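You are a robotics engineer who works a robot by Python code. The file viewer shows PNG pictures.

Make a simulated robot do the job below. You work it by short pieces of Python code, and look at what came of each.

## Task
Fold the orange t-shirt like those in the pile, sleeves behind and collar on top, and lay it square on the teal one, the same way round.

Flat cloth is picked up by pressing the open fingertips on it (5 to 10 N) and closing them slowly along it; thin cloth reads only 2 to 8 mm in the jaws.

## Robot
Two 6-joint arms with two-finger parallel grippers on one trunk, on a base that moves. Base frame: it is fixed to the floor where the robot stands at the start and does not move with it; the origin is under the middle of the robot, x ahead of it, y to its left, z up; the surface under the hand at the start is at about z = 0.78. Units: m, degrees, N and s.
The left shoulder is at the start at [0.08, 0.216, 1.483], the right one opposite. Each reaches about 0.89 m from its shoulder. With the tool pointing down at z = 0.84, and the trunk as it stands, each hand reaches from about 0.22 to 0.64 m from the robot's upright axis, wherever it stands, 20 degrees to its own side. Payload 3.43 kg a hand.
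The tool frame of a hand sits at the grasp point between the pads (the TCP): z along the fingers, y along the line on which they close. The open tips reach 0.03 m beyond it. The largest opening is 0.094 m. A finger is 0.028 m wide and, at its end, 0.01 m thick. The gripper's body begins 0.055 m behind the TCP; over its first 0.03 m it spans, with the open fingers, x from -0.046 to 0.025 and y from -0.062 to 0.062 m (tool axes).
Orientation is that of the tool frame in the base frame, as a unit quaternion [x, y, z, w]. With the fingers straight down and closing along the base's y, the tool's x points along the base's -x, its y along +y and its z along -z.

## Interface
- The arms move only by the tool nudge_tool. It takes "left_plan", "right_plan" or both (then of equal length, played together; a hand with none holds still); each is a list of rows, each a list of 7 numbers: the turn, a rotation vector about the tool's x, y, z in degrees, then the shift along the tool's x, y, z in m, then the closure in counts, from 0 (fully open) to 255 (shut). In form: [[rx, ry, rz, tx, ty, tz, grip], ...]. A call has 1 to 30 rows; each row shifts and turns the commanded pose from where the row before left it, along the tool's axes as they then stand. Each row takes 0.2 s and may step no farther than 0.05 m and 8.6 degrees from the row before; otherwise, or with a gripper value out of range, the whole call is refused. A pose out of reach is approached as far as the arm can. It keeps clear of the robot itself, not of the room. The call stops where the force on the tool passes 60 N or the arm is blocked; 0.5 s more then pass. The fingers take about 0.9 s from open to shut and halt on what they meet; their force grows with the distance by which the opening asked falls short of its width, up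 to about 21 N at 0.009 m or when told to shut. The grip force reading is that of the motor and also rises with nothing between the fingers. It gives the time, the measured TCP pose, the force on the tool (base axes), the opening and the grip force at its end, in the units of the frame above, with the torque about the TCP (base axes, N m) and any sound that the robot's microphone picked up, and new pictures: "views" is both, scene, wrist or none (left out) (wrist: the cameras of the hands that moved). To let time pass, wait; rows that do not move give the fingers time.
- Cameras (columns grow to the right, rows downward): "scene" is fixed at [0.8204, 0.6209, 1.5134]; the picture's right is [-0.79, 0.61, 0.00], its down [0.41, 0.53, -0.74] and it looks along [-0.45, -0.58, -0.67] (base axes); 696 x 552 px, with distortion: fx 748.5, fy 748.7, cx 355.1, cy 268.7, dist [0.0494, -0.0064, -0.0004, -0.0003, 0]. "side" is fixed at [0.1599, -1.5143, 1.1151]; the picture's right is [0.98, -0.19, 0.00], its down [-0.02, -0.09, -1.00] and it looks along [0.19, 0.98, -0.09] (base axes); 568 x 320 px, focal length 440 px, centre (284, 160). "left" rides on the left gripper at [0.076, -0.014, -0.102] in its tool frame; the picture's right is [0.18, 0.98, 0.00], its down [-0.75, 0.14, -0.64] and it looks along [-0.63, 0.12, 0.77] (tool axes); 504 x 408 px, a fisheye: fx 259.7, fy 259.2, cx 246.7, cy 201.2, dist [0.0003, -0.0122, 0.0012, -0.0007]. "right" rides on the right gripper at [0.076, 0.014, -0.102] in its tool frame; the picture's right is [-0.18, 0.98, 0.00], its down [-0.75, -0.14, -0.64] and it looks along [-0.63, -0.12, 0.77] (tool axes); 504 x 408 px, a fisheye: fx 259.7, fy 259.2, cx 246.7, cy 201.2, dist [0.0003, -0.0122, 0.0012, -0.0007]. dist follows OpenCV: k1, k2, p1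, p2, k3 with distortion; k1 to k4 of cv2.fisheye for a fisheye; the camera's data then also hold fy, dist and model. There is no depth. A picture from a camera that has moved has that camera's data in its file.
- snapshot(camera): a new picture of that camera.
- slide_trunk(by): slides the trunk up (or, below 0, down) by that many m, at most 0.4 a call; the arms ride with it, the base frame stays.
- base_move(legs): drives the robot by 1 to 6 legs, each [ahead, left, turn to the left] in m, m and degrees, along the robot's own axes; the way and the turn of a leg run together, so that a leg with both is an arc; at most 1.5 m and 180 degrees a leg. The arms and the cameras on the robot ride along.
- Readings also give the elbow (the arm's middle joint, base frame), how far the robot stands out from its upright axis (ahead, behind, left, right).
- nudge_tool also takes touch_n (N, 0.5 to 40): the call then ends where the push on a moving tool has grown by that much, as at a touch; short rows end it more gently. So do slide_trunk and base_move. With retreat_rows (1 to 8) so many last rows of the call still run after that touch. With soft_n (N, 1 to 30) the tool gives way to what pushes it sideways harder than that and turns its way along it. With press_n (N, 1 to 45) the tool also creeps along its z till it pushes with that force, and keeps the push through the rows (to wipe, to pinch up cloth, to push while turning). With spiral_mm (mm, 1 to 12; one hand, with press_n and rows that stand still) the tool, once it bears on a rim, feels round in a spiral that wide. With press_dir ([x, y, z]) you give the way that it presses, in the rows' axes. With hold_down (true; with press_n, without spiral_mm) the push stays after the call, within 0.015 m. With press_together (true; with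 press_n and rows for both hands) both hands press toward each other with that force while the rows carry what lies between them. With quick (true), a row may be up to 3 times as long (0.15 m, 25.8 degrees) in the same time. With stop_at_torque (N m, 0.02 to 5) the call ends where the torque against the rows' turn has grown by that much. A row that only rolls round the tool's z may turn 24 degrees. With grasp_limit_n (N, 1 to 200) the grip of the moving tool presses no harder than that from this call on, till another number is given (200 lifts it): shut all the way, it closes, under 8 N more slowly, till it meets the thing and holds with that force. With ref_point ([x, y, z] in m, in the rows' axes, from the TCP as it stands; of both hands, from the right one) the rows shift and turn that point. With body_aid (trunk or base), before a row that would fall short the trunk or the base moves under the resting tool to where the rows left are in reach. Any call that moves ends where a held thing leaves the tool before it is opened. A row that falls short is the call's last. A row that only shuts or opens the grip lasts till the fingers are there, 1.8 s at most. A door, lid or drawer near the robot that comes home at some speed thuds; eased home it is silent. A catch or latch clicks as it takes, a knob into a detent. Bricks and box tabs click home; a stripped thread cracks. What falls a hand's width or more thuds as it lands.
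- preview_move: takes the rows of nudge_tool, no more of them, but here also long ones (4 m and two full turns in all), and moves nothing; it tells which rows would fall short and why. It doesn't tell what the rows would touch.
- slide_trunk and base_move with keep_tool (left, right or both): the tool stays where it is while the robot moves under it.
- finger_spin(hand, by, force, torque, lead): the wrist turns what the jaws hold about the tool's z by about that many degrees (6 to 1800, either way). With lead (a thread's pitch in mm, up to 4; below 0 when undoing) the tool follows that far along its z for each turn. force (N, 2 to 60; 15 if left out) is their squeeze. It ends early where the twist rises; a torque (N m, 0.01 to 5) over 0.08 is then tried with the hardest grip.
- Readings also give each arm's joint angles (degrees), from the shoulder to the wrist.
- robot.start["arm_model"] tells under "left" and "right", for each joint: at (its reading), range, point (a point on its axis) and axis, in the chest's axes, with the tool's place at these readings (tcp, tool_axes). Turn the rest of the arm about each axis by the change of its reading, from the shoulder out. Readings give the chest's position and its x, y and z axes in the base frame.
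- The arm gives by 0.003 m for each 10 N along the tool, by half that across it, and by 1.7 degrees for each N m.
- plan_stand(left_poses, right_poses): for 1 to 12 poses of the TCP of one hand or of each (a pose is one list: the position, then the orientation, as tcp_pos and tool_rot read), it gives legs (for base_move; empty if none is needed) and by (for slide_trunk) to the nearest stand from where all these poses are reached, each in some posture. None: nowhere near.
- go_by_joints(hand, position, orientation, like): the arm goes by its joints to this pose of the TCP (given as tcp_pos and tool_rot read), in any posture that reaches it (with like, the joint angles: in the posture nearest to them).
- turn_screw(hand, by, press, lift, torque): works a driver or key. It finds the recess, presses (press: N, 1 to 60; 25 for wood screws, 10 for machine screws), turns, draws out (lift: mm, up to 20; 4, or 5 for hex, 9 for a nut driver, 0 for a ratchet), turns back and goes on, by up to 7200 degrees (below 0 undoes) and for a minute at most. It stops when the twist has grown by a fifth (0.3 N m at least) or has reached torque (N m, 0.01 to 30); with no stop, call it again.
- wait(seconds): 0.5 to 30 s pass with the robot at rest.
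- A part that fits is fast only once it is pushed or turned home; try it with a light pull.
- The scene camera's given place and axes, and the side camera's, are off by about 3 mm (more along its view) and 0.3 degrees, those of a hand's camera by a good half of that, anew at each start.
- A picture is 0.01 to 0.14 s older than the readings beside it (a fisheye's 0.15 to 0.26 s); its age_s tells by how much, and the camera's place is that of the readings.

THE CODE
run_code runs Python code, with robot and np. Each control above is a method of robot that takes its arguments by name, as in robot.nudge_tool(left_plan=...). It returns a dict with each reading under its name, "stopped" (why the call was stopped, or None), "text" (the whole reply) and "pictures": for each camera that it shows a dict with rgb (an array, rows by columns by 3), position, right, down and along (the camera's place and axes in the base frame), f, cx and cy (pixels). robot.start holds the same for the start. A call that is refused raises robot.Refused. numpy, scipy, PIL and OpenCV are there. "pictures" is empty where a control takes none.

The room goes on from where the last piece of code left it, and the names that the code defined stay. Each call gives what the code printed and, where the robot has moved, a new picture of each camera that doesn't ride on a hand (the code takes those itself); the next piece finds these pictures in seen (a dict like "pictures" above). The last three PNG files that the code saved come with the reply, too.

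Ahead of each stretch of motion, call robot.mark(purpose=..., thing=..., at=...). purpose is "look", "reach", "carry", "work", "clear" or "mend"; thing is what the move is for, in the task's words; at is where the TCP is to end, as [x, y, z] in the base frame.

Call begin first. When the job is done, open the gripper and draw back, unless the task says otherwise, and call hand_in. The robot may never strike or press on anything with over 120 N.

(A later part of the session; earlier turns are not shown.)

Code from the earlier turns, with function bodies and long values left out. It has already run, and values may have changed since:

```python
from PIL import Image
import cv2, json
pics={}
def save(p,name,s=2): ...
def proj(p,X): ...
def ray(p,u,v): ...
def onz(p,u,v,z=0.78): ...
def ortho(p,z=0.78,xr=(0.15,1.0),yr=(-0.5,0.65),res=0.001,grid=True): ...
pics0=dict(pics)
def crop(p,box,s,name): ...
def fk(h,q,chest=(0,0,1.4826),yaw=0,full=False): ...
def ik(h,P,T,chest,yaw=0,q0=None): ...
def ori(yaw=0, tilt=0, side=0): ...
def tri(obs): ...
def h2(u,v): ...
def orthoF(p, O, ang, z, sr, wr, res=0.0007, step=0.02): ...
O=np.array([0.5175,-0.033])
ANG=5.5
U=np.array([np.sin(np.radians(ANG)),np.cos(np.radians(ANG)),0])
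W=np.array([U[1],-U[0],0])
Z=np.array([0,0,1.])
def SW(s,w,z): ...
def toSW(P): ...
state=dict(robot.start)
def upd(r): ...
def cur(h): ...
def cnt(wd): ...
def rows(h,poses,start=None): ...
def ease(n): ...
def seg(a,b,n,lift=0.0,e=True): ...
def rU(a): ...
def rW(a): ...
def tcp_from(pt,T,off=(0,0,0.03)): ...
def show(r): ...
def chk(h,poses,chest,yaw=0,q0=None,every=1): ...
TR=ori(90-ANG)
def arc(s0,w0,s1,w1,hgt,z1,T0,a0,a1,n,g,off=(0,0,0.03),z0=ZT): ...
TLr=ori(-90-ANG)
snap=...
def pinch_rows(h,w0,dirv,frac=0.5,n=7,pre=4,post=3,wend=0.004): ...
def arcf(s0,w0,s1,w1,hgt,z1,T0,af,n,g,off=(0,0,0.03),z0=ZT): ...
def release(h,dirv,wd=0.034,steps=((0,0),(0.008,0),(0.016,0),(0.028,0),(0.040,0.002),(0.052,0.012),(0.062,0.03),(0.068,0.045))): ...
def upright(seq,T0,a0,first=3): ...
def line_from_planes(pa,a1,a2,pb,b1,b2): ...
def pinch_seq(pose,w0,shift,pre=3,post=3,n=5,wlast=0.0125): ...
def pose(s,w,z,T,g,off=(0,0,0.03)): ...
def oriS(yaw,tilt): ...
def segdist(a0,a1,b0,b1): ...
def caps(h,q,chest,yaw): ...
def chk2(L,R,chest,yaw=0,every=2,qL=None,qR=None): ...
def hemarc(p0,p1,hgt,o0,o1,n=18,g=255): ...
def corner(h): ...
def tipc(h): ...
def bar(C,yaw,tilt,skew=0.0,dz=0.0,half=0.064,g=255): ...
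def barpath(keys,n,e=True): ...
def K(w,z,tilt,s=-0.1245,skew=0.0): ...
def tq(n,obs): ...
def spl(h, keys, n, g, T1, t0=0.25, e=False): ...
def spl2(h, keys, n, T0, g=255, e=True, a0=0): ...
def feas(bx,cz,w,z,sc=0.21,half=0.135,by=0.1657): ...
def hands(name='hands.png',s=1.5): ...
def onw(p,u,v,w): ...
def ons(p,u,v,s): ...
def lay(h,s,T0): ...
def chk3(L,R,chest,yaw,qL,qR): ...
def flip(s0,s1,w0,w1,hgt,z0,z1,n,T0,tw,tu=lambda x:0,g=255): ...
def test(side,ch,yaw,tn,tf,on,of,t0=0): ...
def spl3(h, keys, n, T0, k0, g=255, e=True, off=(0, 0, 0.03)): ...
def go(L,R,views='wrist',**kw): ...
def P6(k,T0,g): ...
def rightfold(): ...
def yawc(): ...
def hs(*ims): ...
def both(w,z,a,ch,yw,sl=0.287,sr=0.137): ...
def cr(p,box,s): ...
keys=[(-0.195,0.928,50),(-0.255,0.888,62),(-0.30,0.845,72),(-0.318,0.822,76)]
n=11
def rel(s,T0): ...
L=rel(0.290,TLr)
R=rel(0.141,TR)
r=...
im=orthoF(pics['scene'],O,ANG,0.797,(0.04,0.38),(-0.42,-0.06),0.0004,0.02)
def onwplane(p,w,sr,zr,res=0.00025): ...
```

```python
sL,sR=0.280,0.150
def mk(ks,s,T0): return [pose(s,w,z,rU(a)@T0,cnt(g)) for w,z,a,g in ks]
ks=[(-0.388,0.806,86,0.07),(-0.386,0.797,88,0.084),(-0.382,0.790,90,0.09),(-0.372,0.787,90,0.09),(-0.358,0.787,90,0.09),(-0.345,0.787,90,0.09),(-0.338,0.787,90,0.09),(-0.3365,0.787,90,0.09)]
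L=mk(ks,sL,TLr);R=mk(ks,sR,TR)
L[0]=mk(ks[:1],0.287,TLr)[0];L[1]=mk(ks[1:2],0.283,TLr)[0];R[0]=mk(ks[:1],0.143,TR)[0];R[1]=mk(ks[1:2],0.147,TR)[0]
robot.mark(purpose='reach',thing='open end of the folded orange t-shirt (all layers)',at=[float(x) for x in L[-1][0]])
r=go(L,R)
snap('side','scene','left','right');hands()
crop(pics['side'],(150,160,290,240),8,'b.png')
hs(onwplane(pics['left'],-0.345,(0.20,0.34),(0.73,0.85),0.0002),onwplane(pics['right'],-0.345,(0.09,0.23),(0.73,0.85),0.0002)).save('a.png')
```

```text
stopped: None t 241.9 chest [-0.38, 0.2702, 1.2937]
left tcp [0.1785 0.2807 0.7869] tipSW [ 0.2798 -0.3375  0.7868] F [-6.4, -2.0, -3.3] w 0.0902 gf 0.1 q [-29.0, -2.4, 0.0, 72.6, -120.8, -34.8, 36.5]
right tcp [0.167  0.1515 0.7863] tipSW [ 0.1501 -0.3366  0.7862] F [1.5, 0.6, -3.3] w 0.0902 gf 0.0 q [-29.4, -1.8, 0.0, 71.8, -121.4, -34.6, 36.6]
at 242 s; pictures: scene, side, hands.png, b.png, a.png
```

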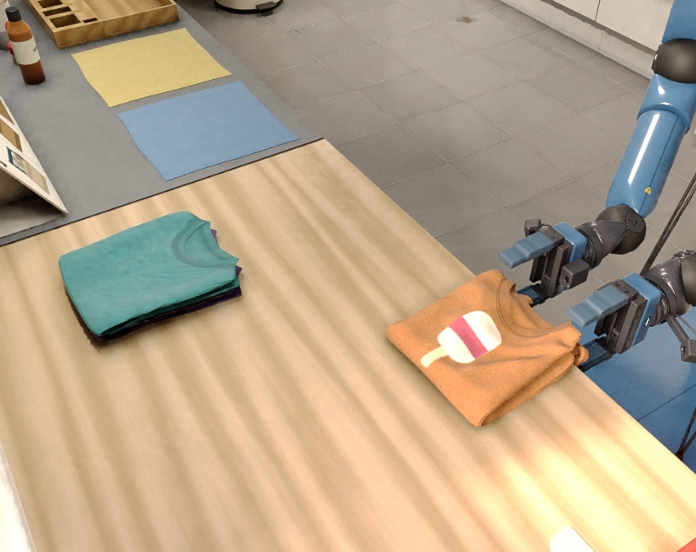

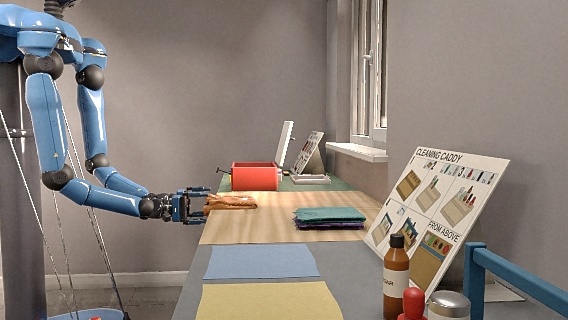

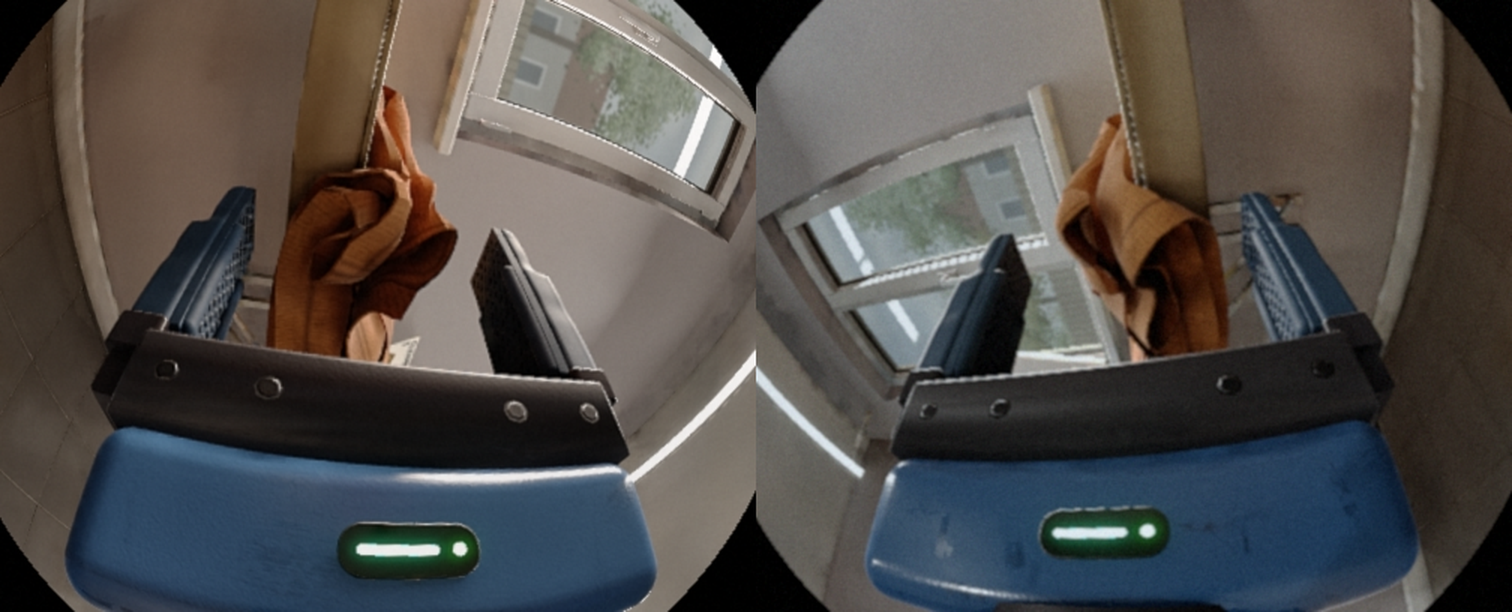

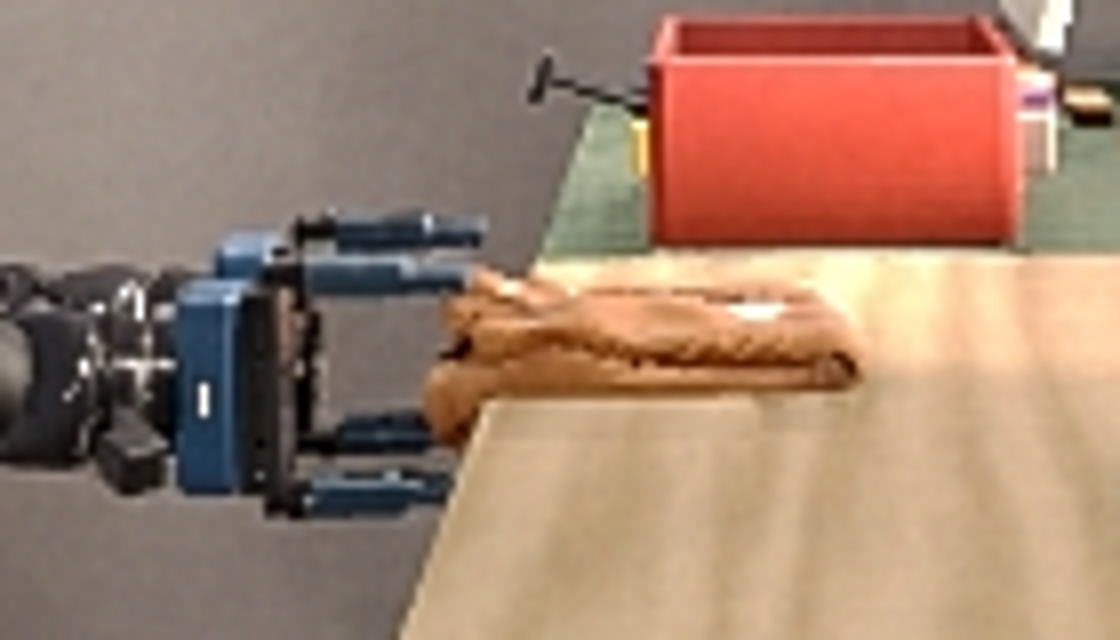

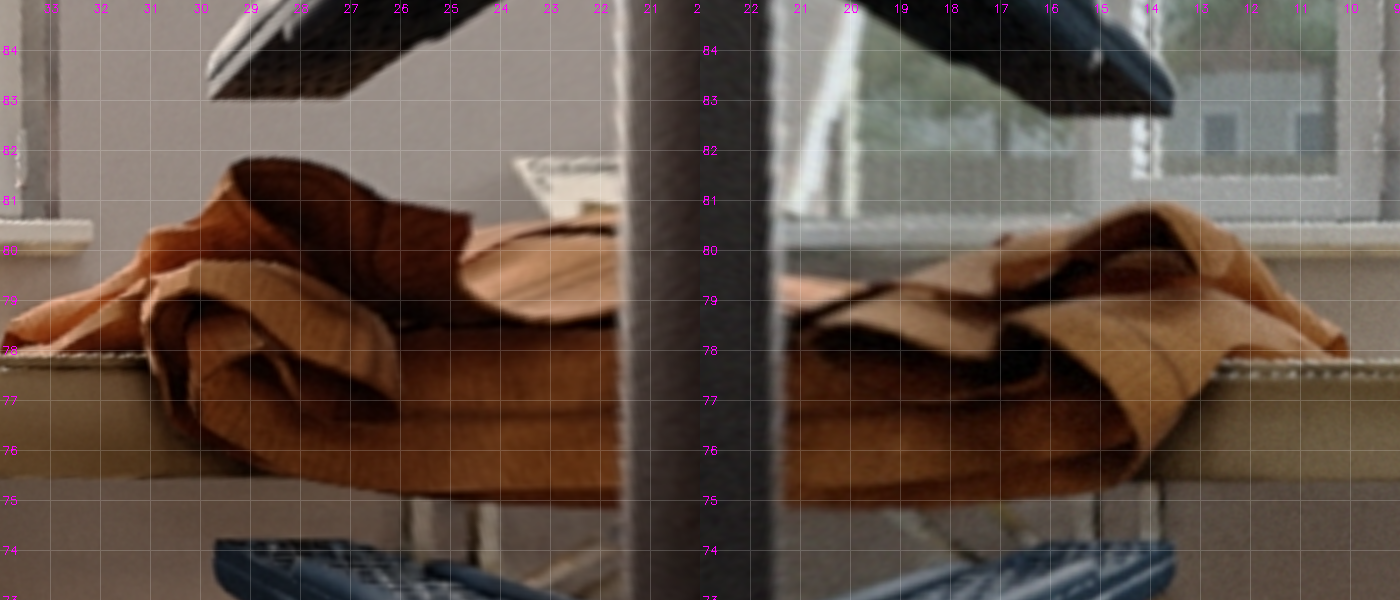

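```python
ks=[(-0.335,0.791,90,0.086),(-0.335,0.798,90,0.08),(-0.335,0.806,90,0.073),(-0.335,0.814,90,0.066),(-0.335,0.821,90,0.061),(-0.335,0.826,90,0.058),(-0.335,0.826,90,0.058)]
r=go(mk(ks,sL,TLr),mk(ks,sR,TR))
snap('side','scene','left','right');hands()
crop(pics['side'],(150,160,290,240),8,'b.png')
hs(onwplane(pics['left'],-0.345,(0.20,0.34),(0.75,0.87),0.0002),onwplane(pics['right'],-0.345,(0.09,0.23),(0.75,0.87),0.0002)).save('a.png')
```

```text
stopped: None t 243.4 chest [-0.3798, 0.2702, 1.2937]
left tcp [0.1817 0.2808 0.8259] tipSW [ 0.2802 -0.3343  0.8259] F [-4.3, -3.0, -2.1] w 0.0583 gf 0.0 q [-28.6, -4.6, 0.0, 82.4, -110.8, -31.3, 24.0]
right tcp [0.1682 0.1511 0.8263] tipSW [ 0.1498 -0.3353  0.8264] F [1.7, -0.1, -3.9] w 0.0581 gf 0.0 q [-29.2, -4.3, 0.0, 82.1, -111.3, -31.1, 24.4]
at 244 s; pictures: scene, side, hands.png, b.png, a.png
```

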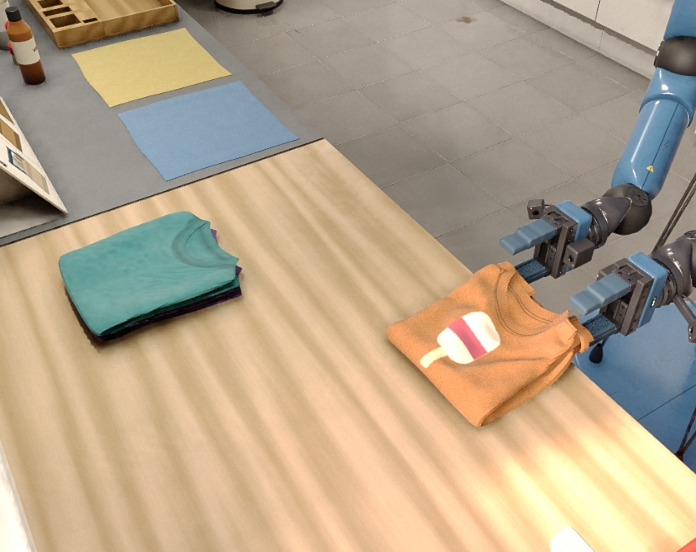

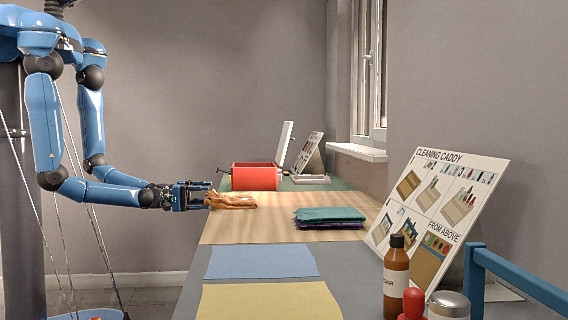

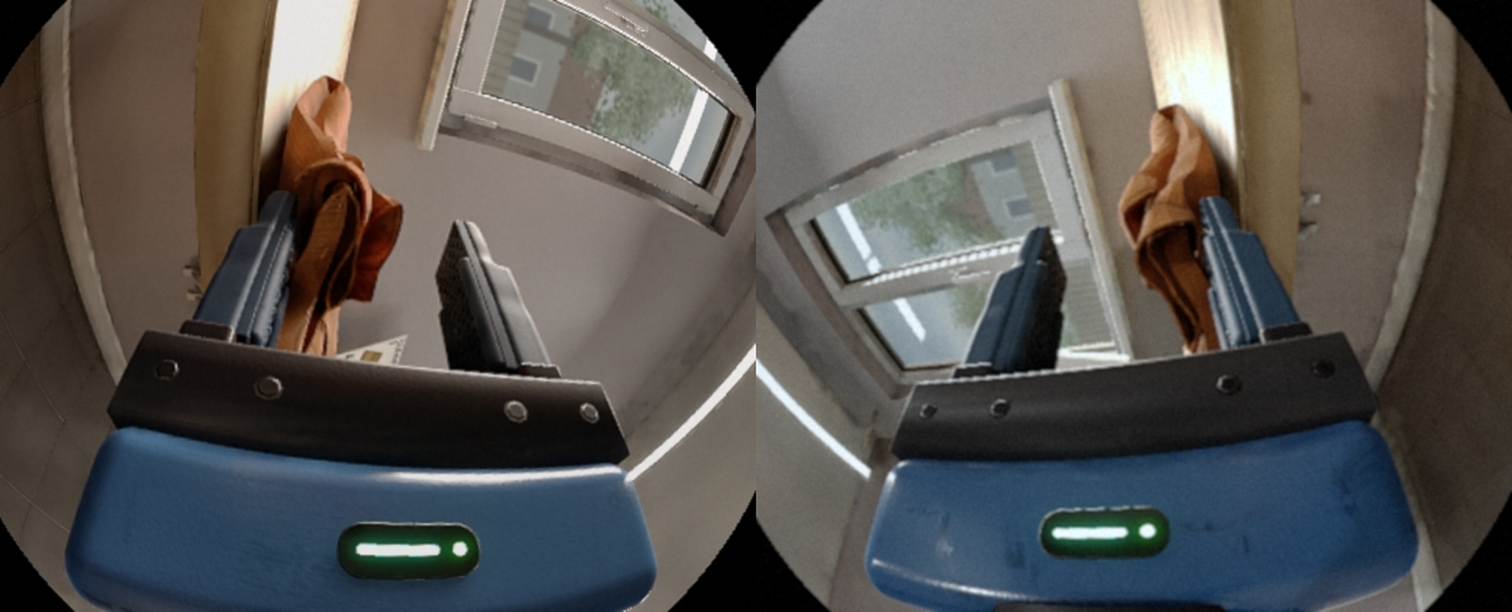

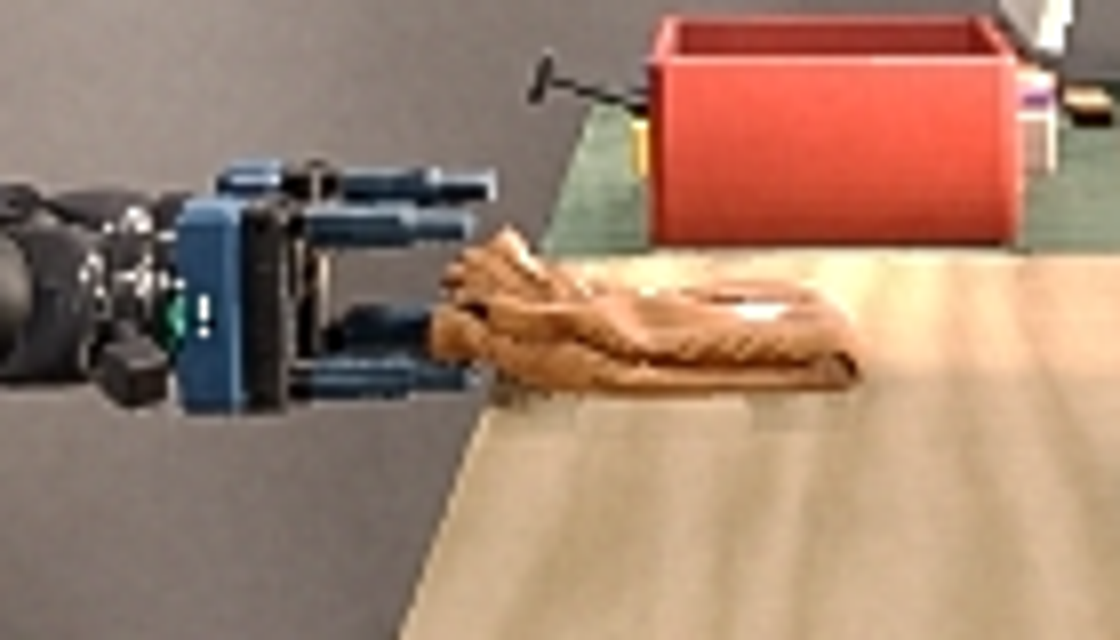

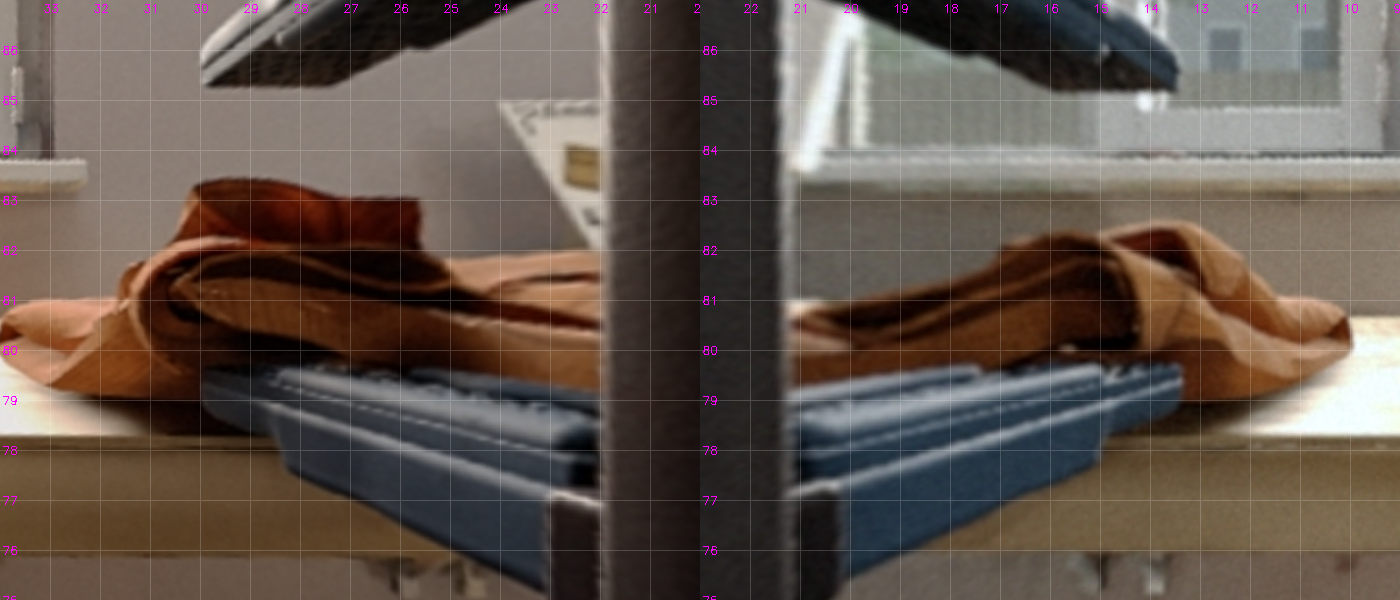

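```python
ks=[(-0.329,0.829,90,0.058),(-0.321,0.832,90,0.058),(-0.313,0.834,90,0.058),(-0.308,0.834,90,0.058)]
r=go(mk(ks,sL,TLr),mk(ks,sR,TR))
snap('side','scene','left','right');hands()
hs(cr(pics['side'],(170,170,270,230),8),cr(pics['scene'],(460,240,620,400),3)).save('b.png')
hs(onwplane(pics['left'],-0.33,(0.20,0.34),(0.76,0.88),0.0002),onwplane(pics['right'],-0.33,(0.09,0.23),(0.76,0.88),0.0002)).save('a.png')
```

```text
stopped: None t 245.1 chest [-0.38, 0.2702, 1.2937]
left tcp [0.2075 0.2777 0.8344] tipSW [ 0.2796 -0.3084  0.8344] F [-6.0, -1.7, -3.1] w 0.0583 gf 0.1 q [-26.5, -1.3, 0.0, 80.4, -110.4, -29.0, 22.9]
right tcp [0.1957 0.1487 0.8338] tipSW [ 0.15   -0.3077  0.8339] F [0.5, 0.6, -3.2] w 0.0581 gf 0.0 q [-27.0, -0.7, 0.0, 79.6, -111.3, -28.7, 24.0]
at 245 s; pictures: scene, side, hands.png, b.png, a.png
```

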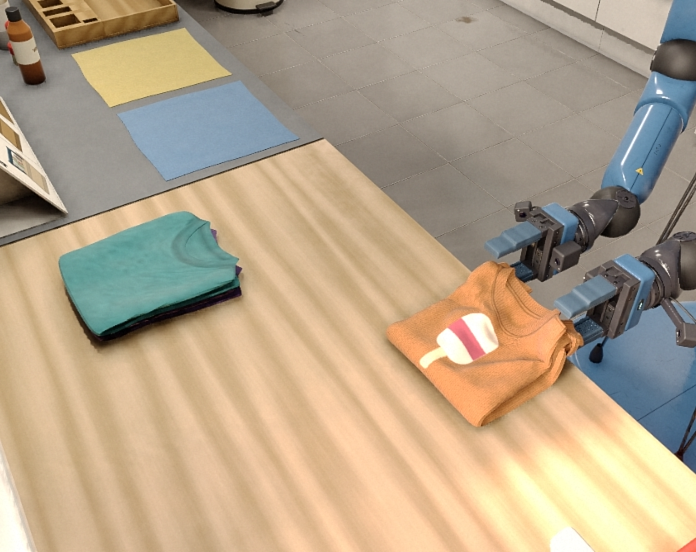

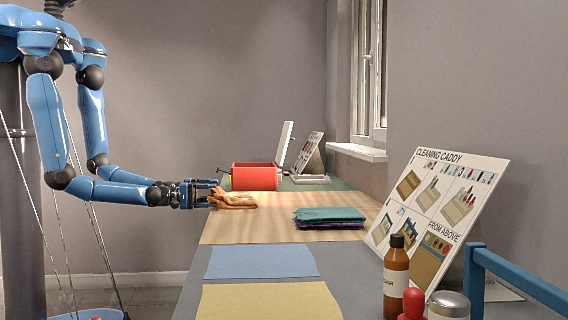

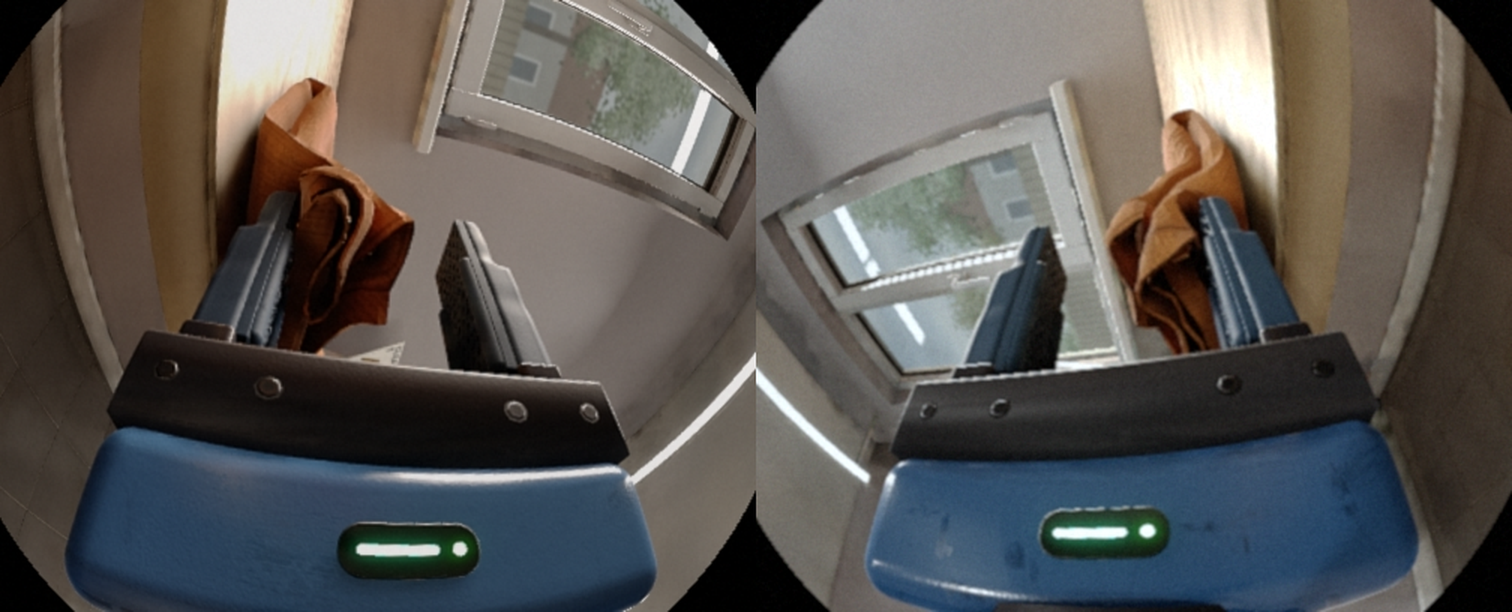

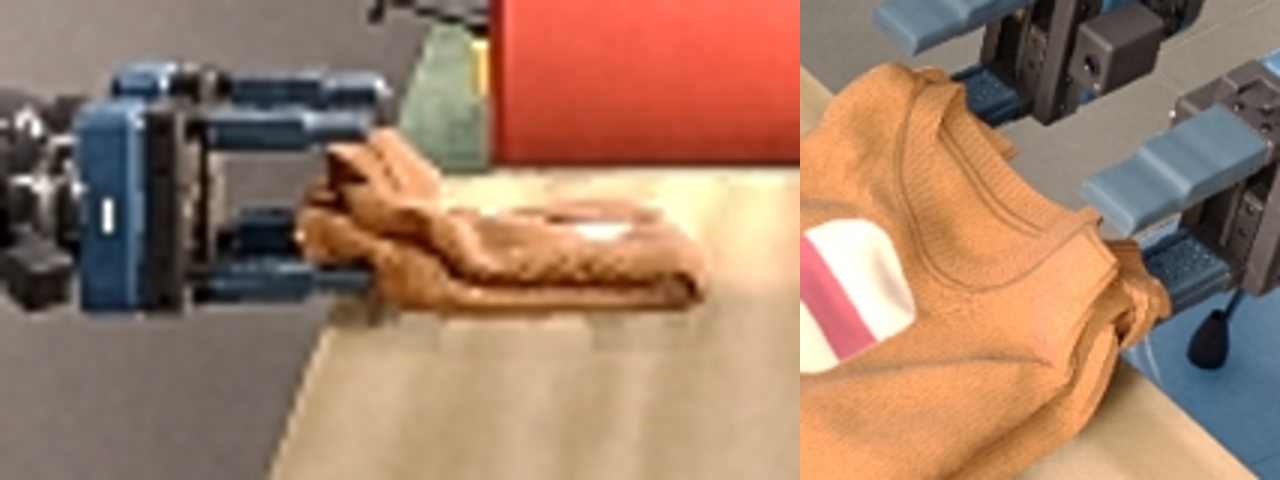

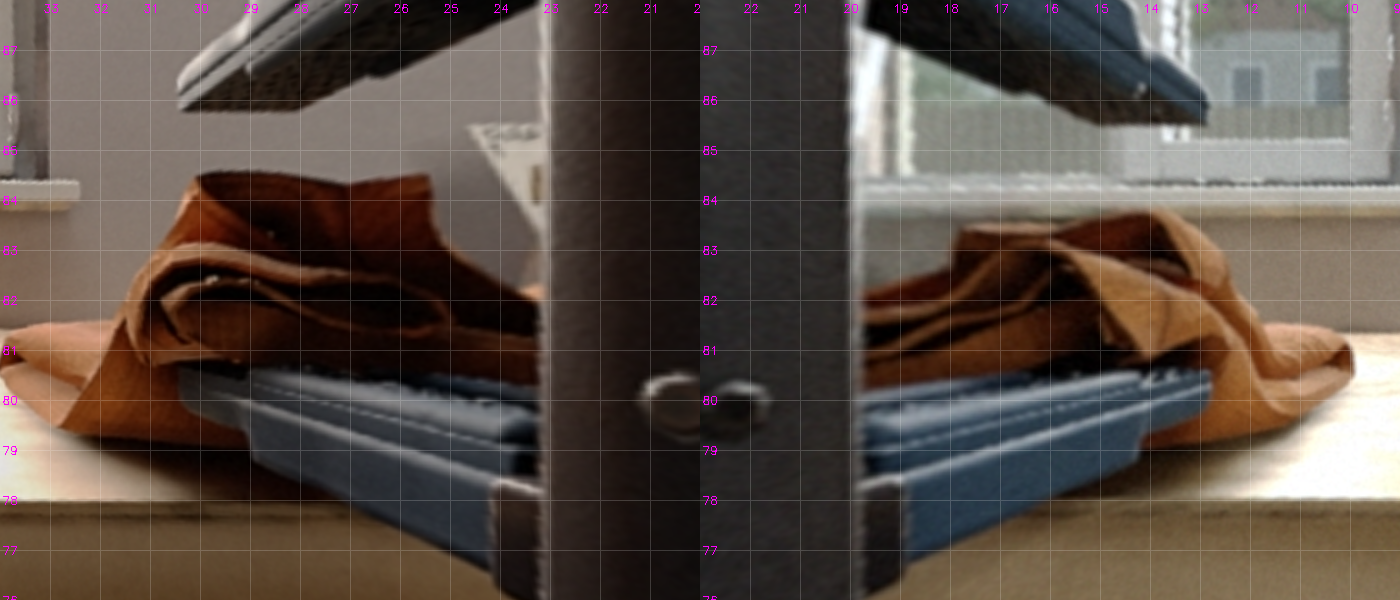

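```python
def lowpose(h,s,w,z,a,g):
    T=rU(a)@(TLr if h=='left' else TR);return pose(s,w,z,T,cnt(g),(0,(-g/2 if h=='left' else g/2),0.03))
out={}
for h,s in (('left',sL),('right',sR)):
    P=[lowpose(h,s,w,z,a,g) for w,z,a,g in ((-0.307,0.804,84,0.058),(-0.306,0.802,77,0.055),(-0.305,0.801,70,0.052))]
    up=np.cos(np.radians(70))*W+np.sin(np.radians(70))*Z
    P+=pinch_seq(P[-1],0.052,-up*0.020,pre=0,post=3,n=6,wlast=0.016)
    out[h]=P
r=go(out['left'],out['right'])
snap('side','scene','left','right');hands()
hs(cr(pics['side'],(170,170,270,230),8),cr(pics['scene'],(460,240,620,400),3)).save('b.png')
```

```text
stopped: None t 247.8 chest [-0.3798, 0.2702, 1.2937]
left tcp [0.2147 0.2777 0.8165] tipSW [ 0.2803 -0.303   0.8062] F [-2.7, -4.9, -1.7] w 0.0086 gf 19.9 q [-25.0, -0.4, 0.0, 89.1, -51.5, -31.3, -33.5]
right tcp [0.2021 0.1481 0.8169] tipSW [ 0.1502 -0.3031  0.8066] F [1.2, 0.3, -2.8] w 0.0088 gf 19.5 q [-25.5, -0.1, 0.0, 88.8, -50.6, -30.6, -34.6]
at 248 s; pictures: scene, side, hands.png, b.png
```

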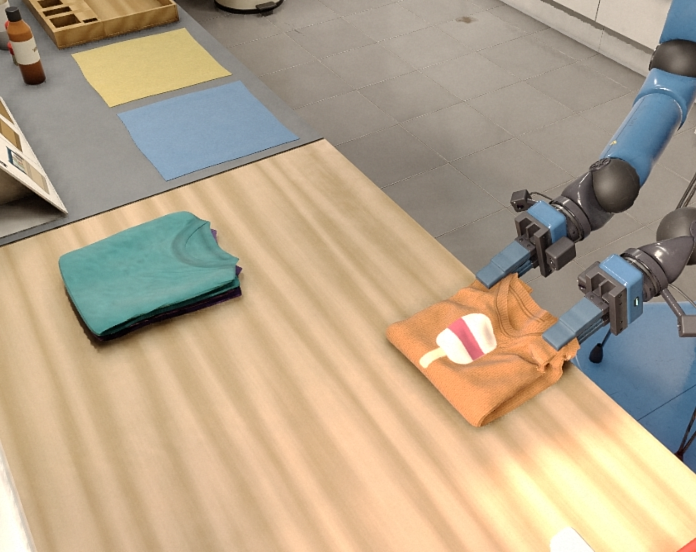

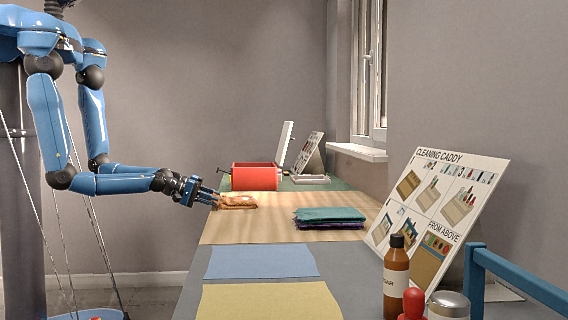

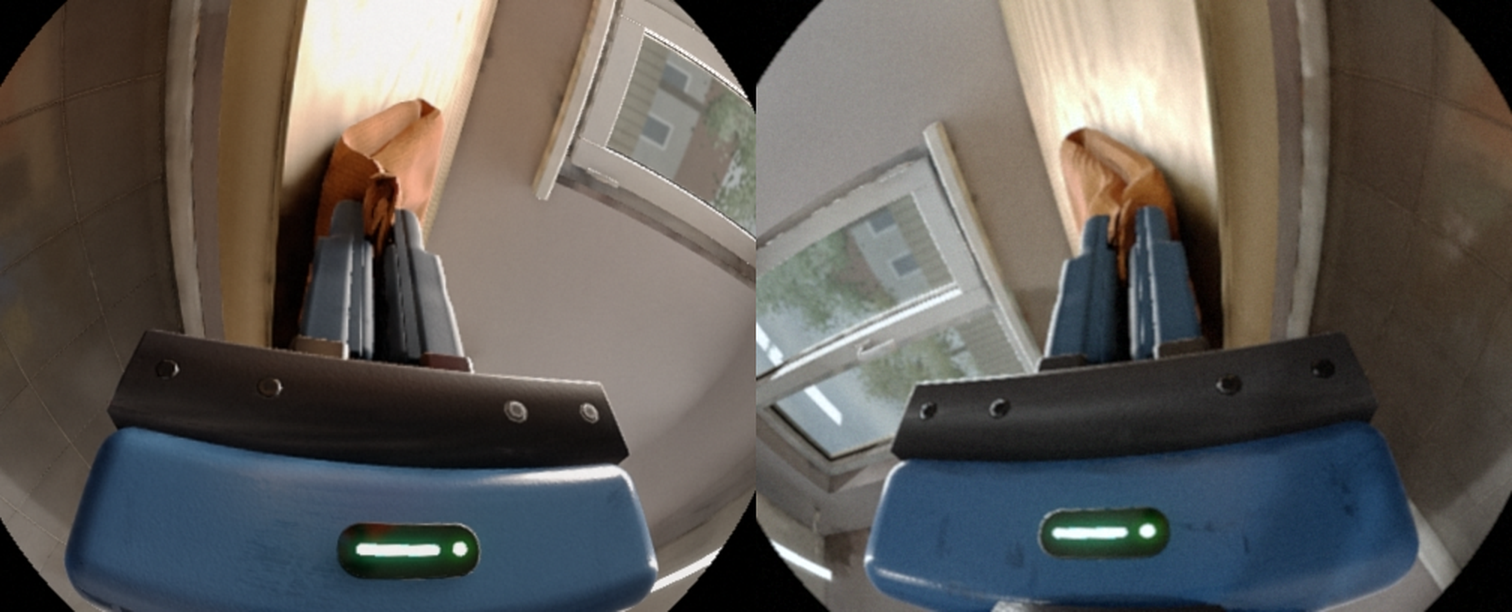

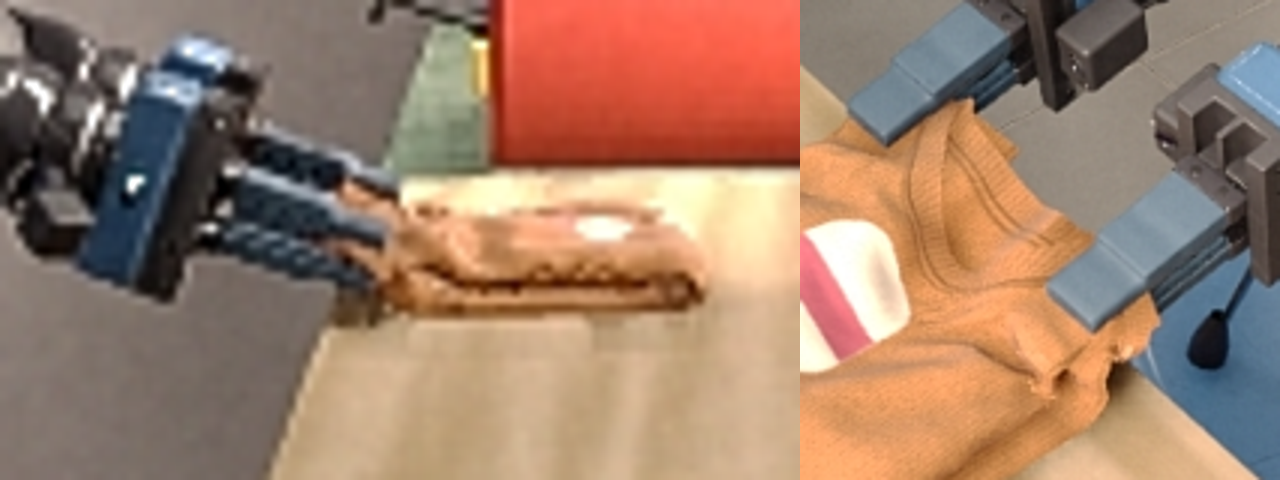

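```python
keys=[(-0.295,0.865,60),(-0.25,0.935,50),(-0.19,0.995,43),(-0.14,1.04,40)]
n=14
L=spl2('left',[(sL,)+k for k in keys],n,TLr,a0=70)
R=spl2('right',[(sR,)+k for k in keys],n,TR,a0=70)
chk2(L,R,state['chest position'],yawc(),5,state['left_joint angles'],state['right_joint angles'])
robot.mark(purpose='carry',thing='folded orange t-shirt (onto the teal one)',at=[float(x) for x in SW(-0.057,-0.045,0.84)])
r=go(L,R)
snap('side','scene','left','right');hands()
hs(cr(pics['side'],(200,110,320,220),6),cr(pics['scene'],(330,150,570,410),3)).save('b.png')
```

```text
0 L [-25   0  92 -45 -34 -40] 0 R [-25   0  91 -45 -34 -40] 0 gap 0.024 box box
5 L [-21  11 104 -19 -65 -69] 0 R [-22  12 103 -19 -65 -69] 0 gap 0.024 box box
10 L [-16  39  87 -11 -85 -77] 0 R [-17  39  86 -11 -85 -77] 0 gap 0.024 box box
13 L [-15  46  78 -10 -86 -77] 0 R [-16  47  77 -10 -85 -77] 0 gap 0.024 box box
stopped: None t 251.2 chest [-0.3796, 0.2702, 1.2937]
left tcp [0.3846 0.2593 1.0639] tipSW [ 0.2782 -0.1408  1.0411] F [-2.8, -2.5, -2.8] w 0.0084 gf 19.8 q [-15.2, 46.0, 0.0, 79.0, -10.2, -85.5, -77.7]
right tcp [0.3734 0.1316 1.0632] tipSW [ 0.1501 -0.1399  1.0402] F [-1.1, 0.5, -3.7] w 0.0088 gf 19.6 q [-15.7, 46.7, 0.0, 77.5, -9.8, -85.2, -77.2]
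at 254 s; pictures: scene, side, hands.png, b.png
```

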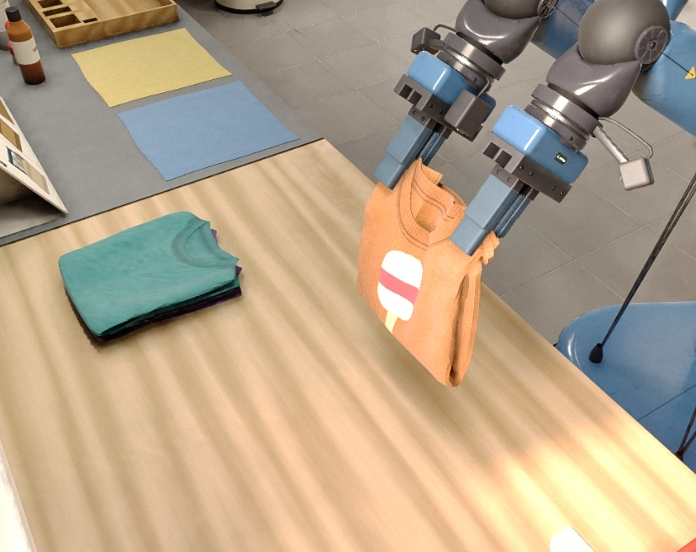

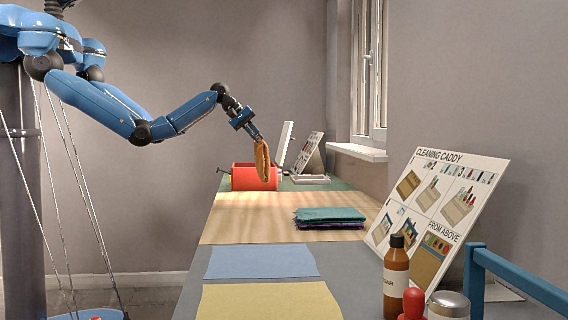

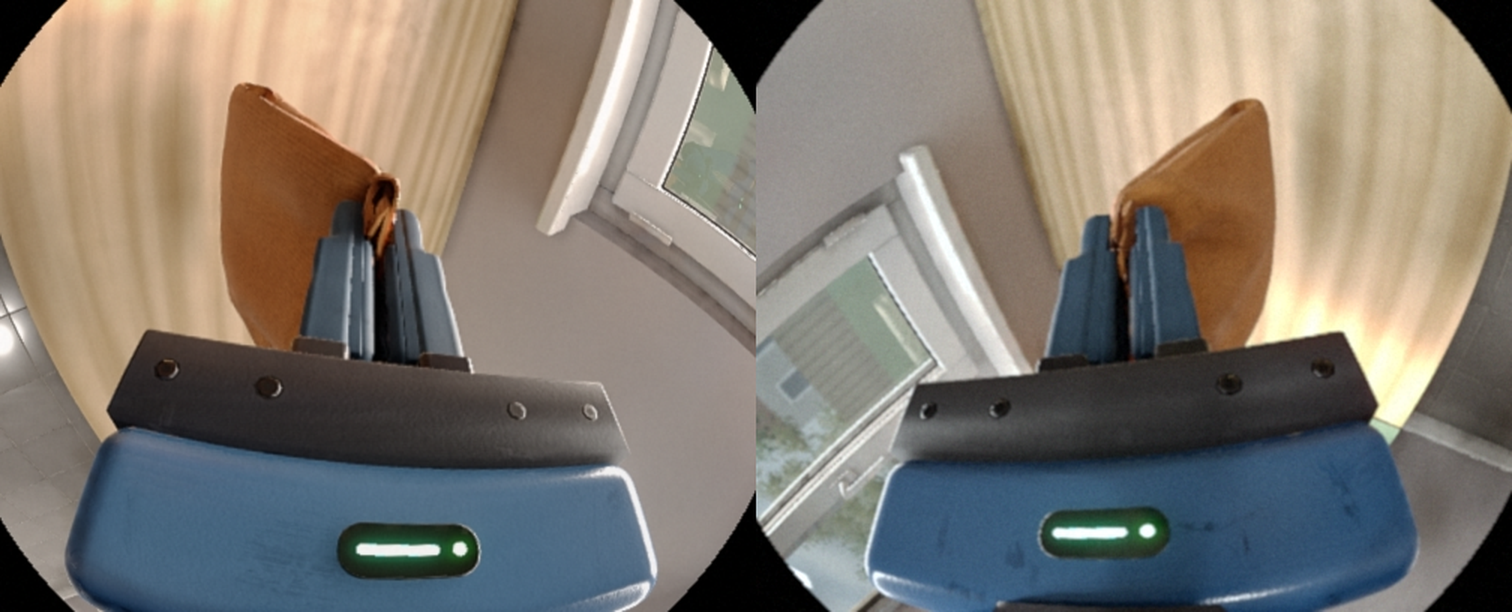

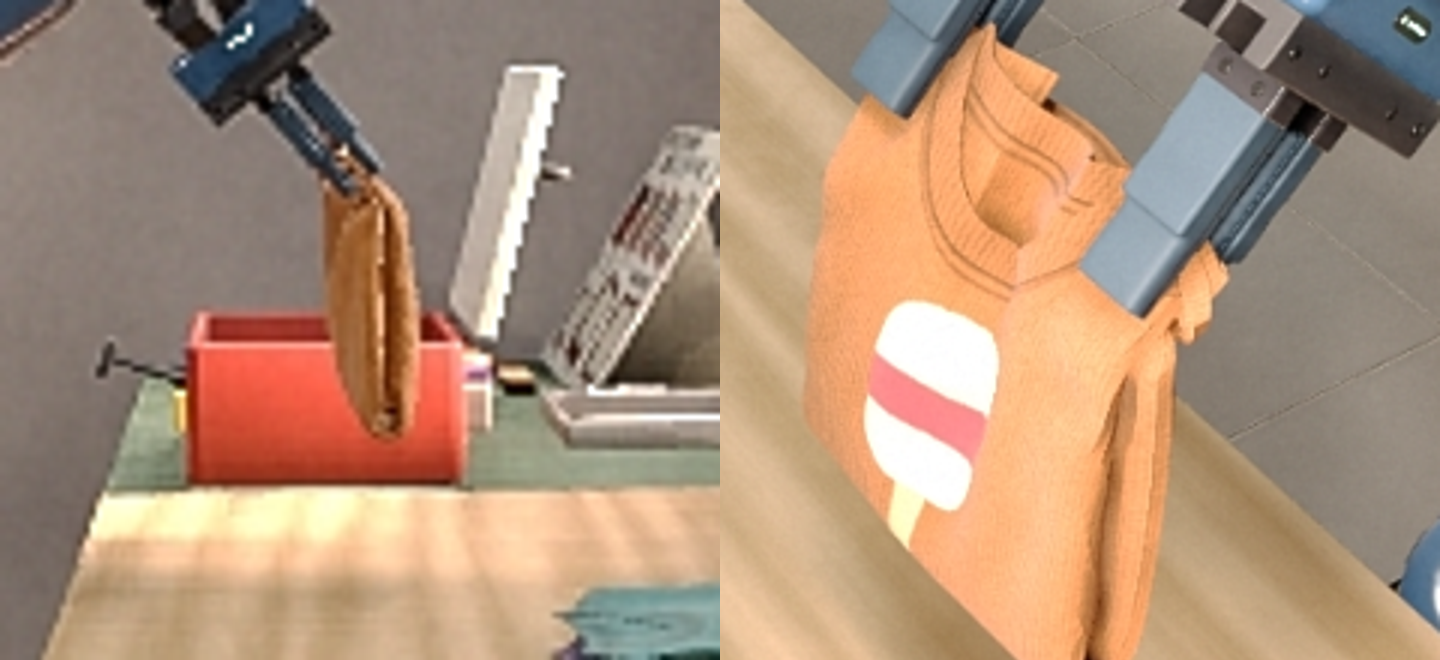

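```python
sc=pics['scene']
tq('botL',[(sc,(453,386)),(pics['left'],(252/1.5,86/1.5))])
tq('botR',[(pics['side'],(200+388/6,110+436/6)),(pics['right'],((1247-756)/1.5,100/1.5))])
print(onw(sc,358,287,-0.12))
a=orthoF(sc,O,ANG,0.817,(-0.26,0.02),(-0.10,0.22),0.0004,0.01)
b=orthoF(pics0['scene'],O,ANG,0.817,(-0.26,0.02),(-0.10,0.22),0.0004,0.01)
hs(a,b).save('a.png')
crop(sc,(40,190,260,360),5,'b.png')
```

```text
botL [ 0.309 -0.12   0.884] [[0.2, 0.1], [0.1, 0.2]]
botR [ 0.131 -0.126  0.884] [[0.9, -0.4], [3.6, -0.1]]
[ 0.12  -0.12   0.877]
at 254 s; pictures: a.png, b.png
```

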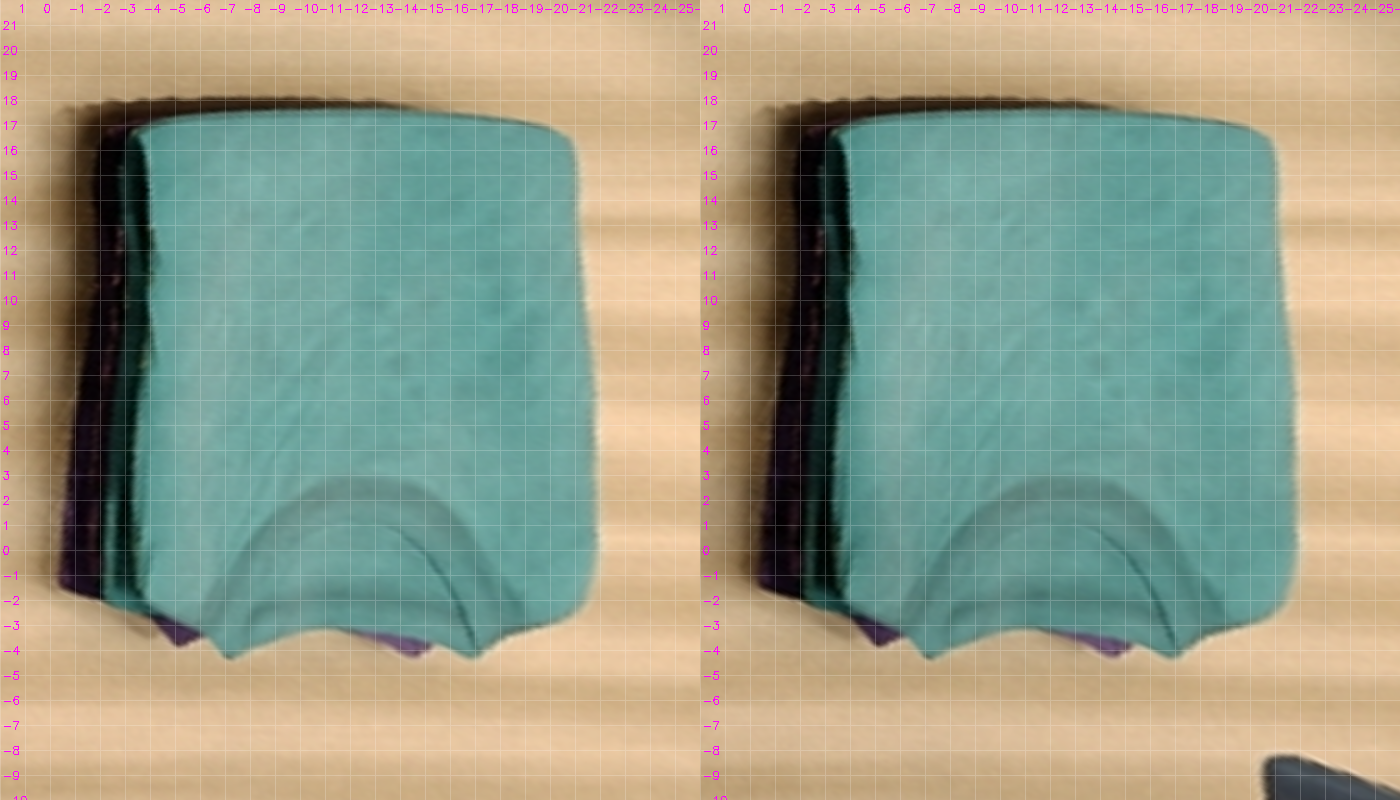

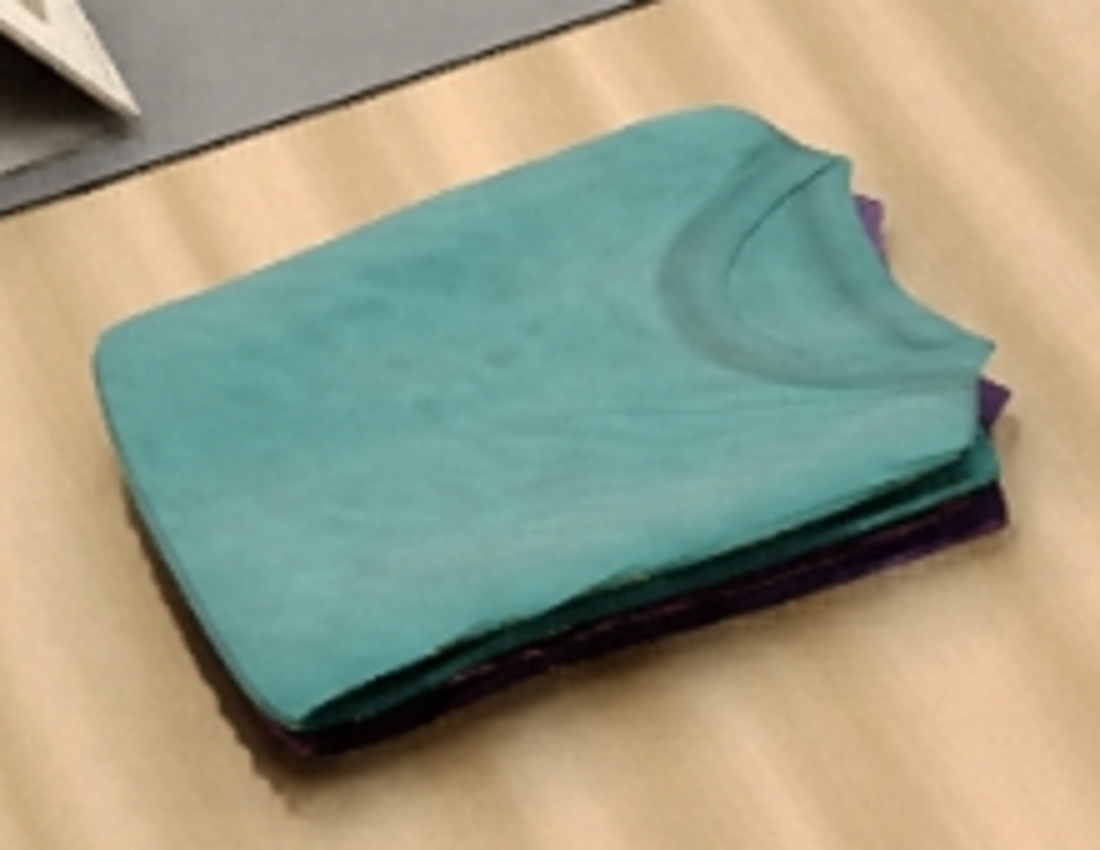

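```python
mid=(tipc('left')+tipc('right'))/2
D=(-0.127-mid[0])*U+(0.150-mid[1])*W
th=np.radians(yawc());ah=np.cos(th)*D[0]+np.sin(th)*D[1];le=-np.sin(th)*D[0]+np.cos(th)*D[1]
print(ah,le)
r=robot.base_move(legs=[[float(ah),float(le),0]]);show(r);print(r['robot x, y, heading'],toSW(state['chest position']),yawc())
snap('side','scene','left','right');hands()
hs(cr(pics['side'],(270,110,410,240),6),cr(pics['scene'],(0,90,260,360),3)).save('b.png')
```

```text
0.2928851165219927 -0.3389543580104628
stopped: None t 257.6 chest [-0.1239, -0.1012, 1.2937]
left tcp [ 0.6403 -0.1116  1.0632] tipSW [-0.0666  0.1492  1.0403] F [-2.0, -3.6, -3.3] w 0.0084 gf 20.0 q [-15.0, 46.0, 0.0, 78.9, -9.8, -85.6, -77.6]
right tcp [ 0.6295 -0.2395  1.0624] tipSW [-0.1949  0.1505  1.0393] F [1.1, 0.4, -2.6] w 0.0088 gf 19.2 q [-15.7, 46.9, 0.0, 77.1, -10.1, -85.3, -77.4]
[-0.1288, -0.0973, -6.0] [-0.12936149 -0.63191044  1.2937    ] -5.928936642930115
at 258 s; pictures: scene, side, hands.png, b.png
```

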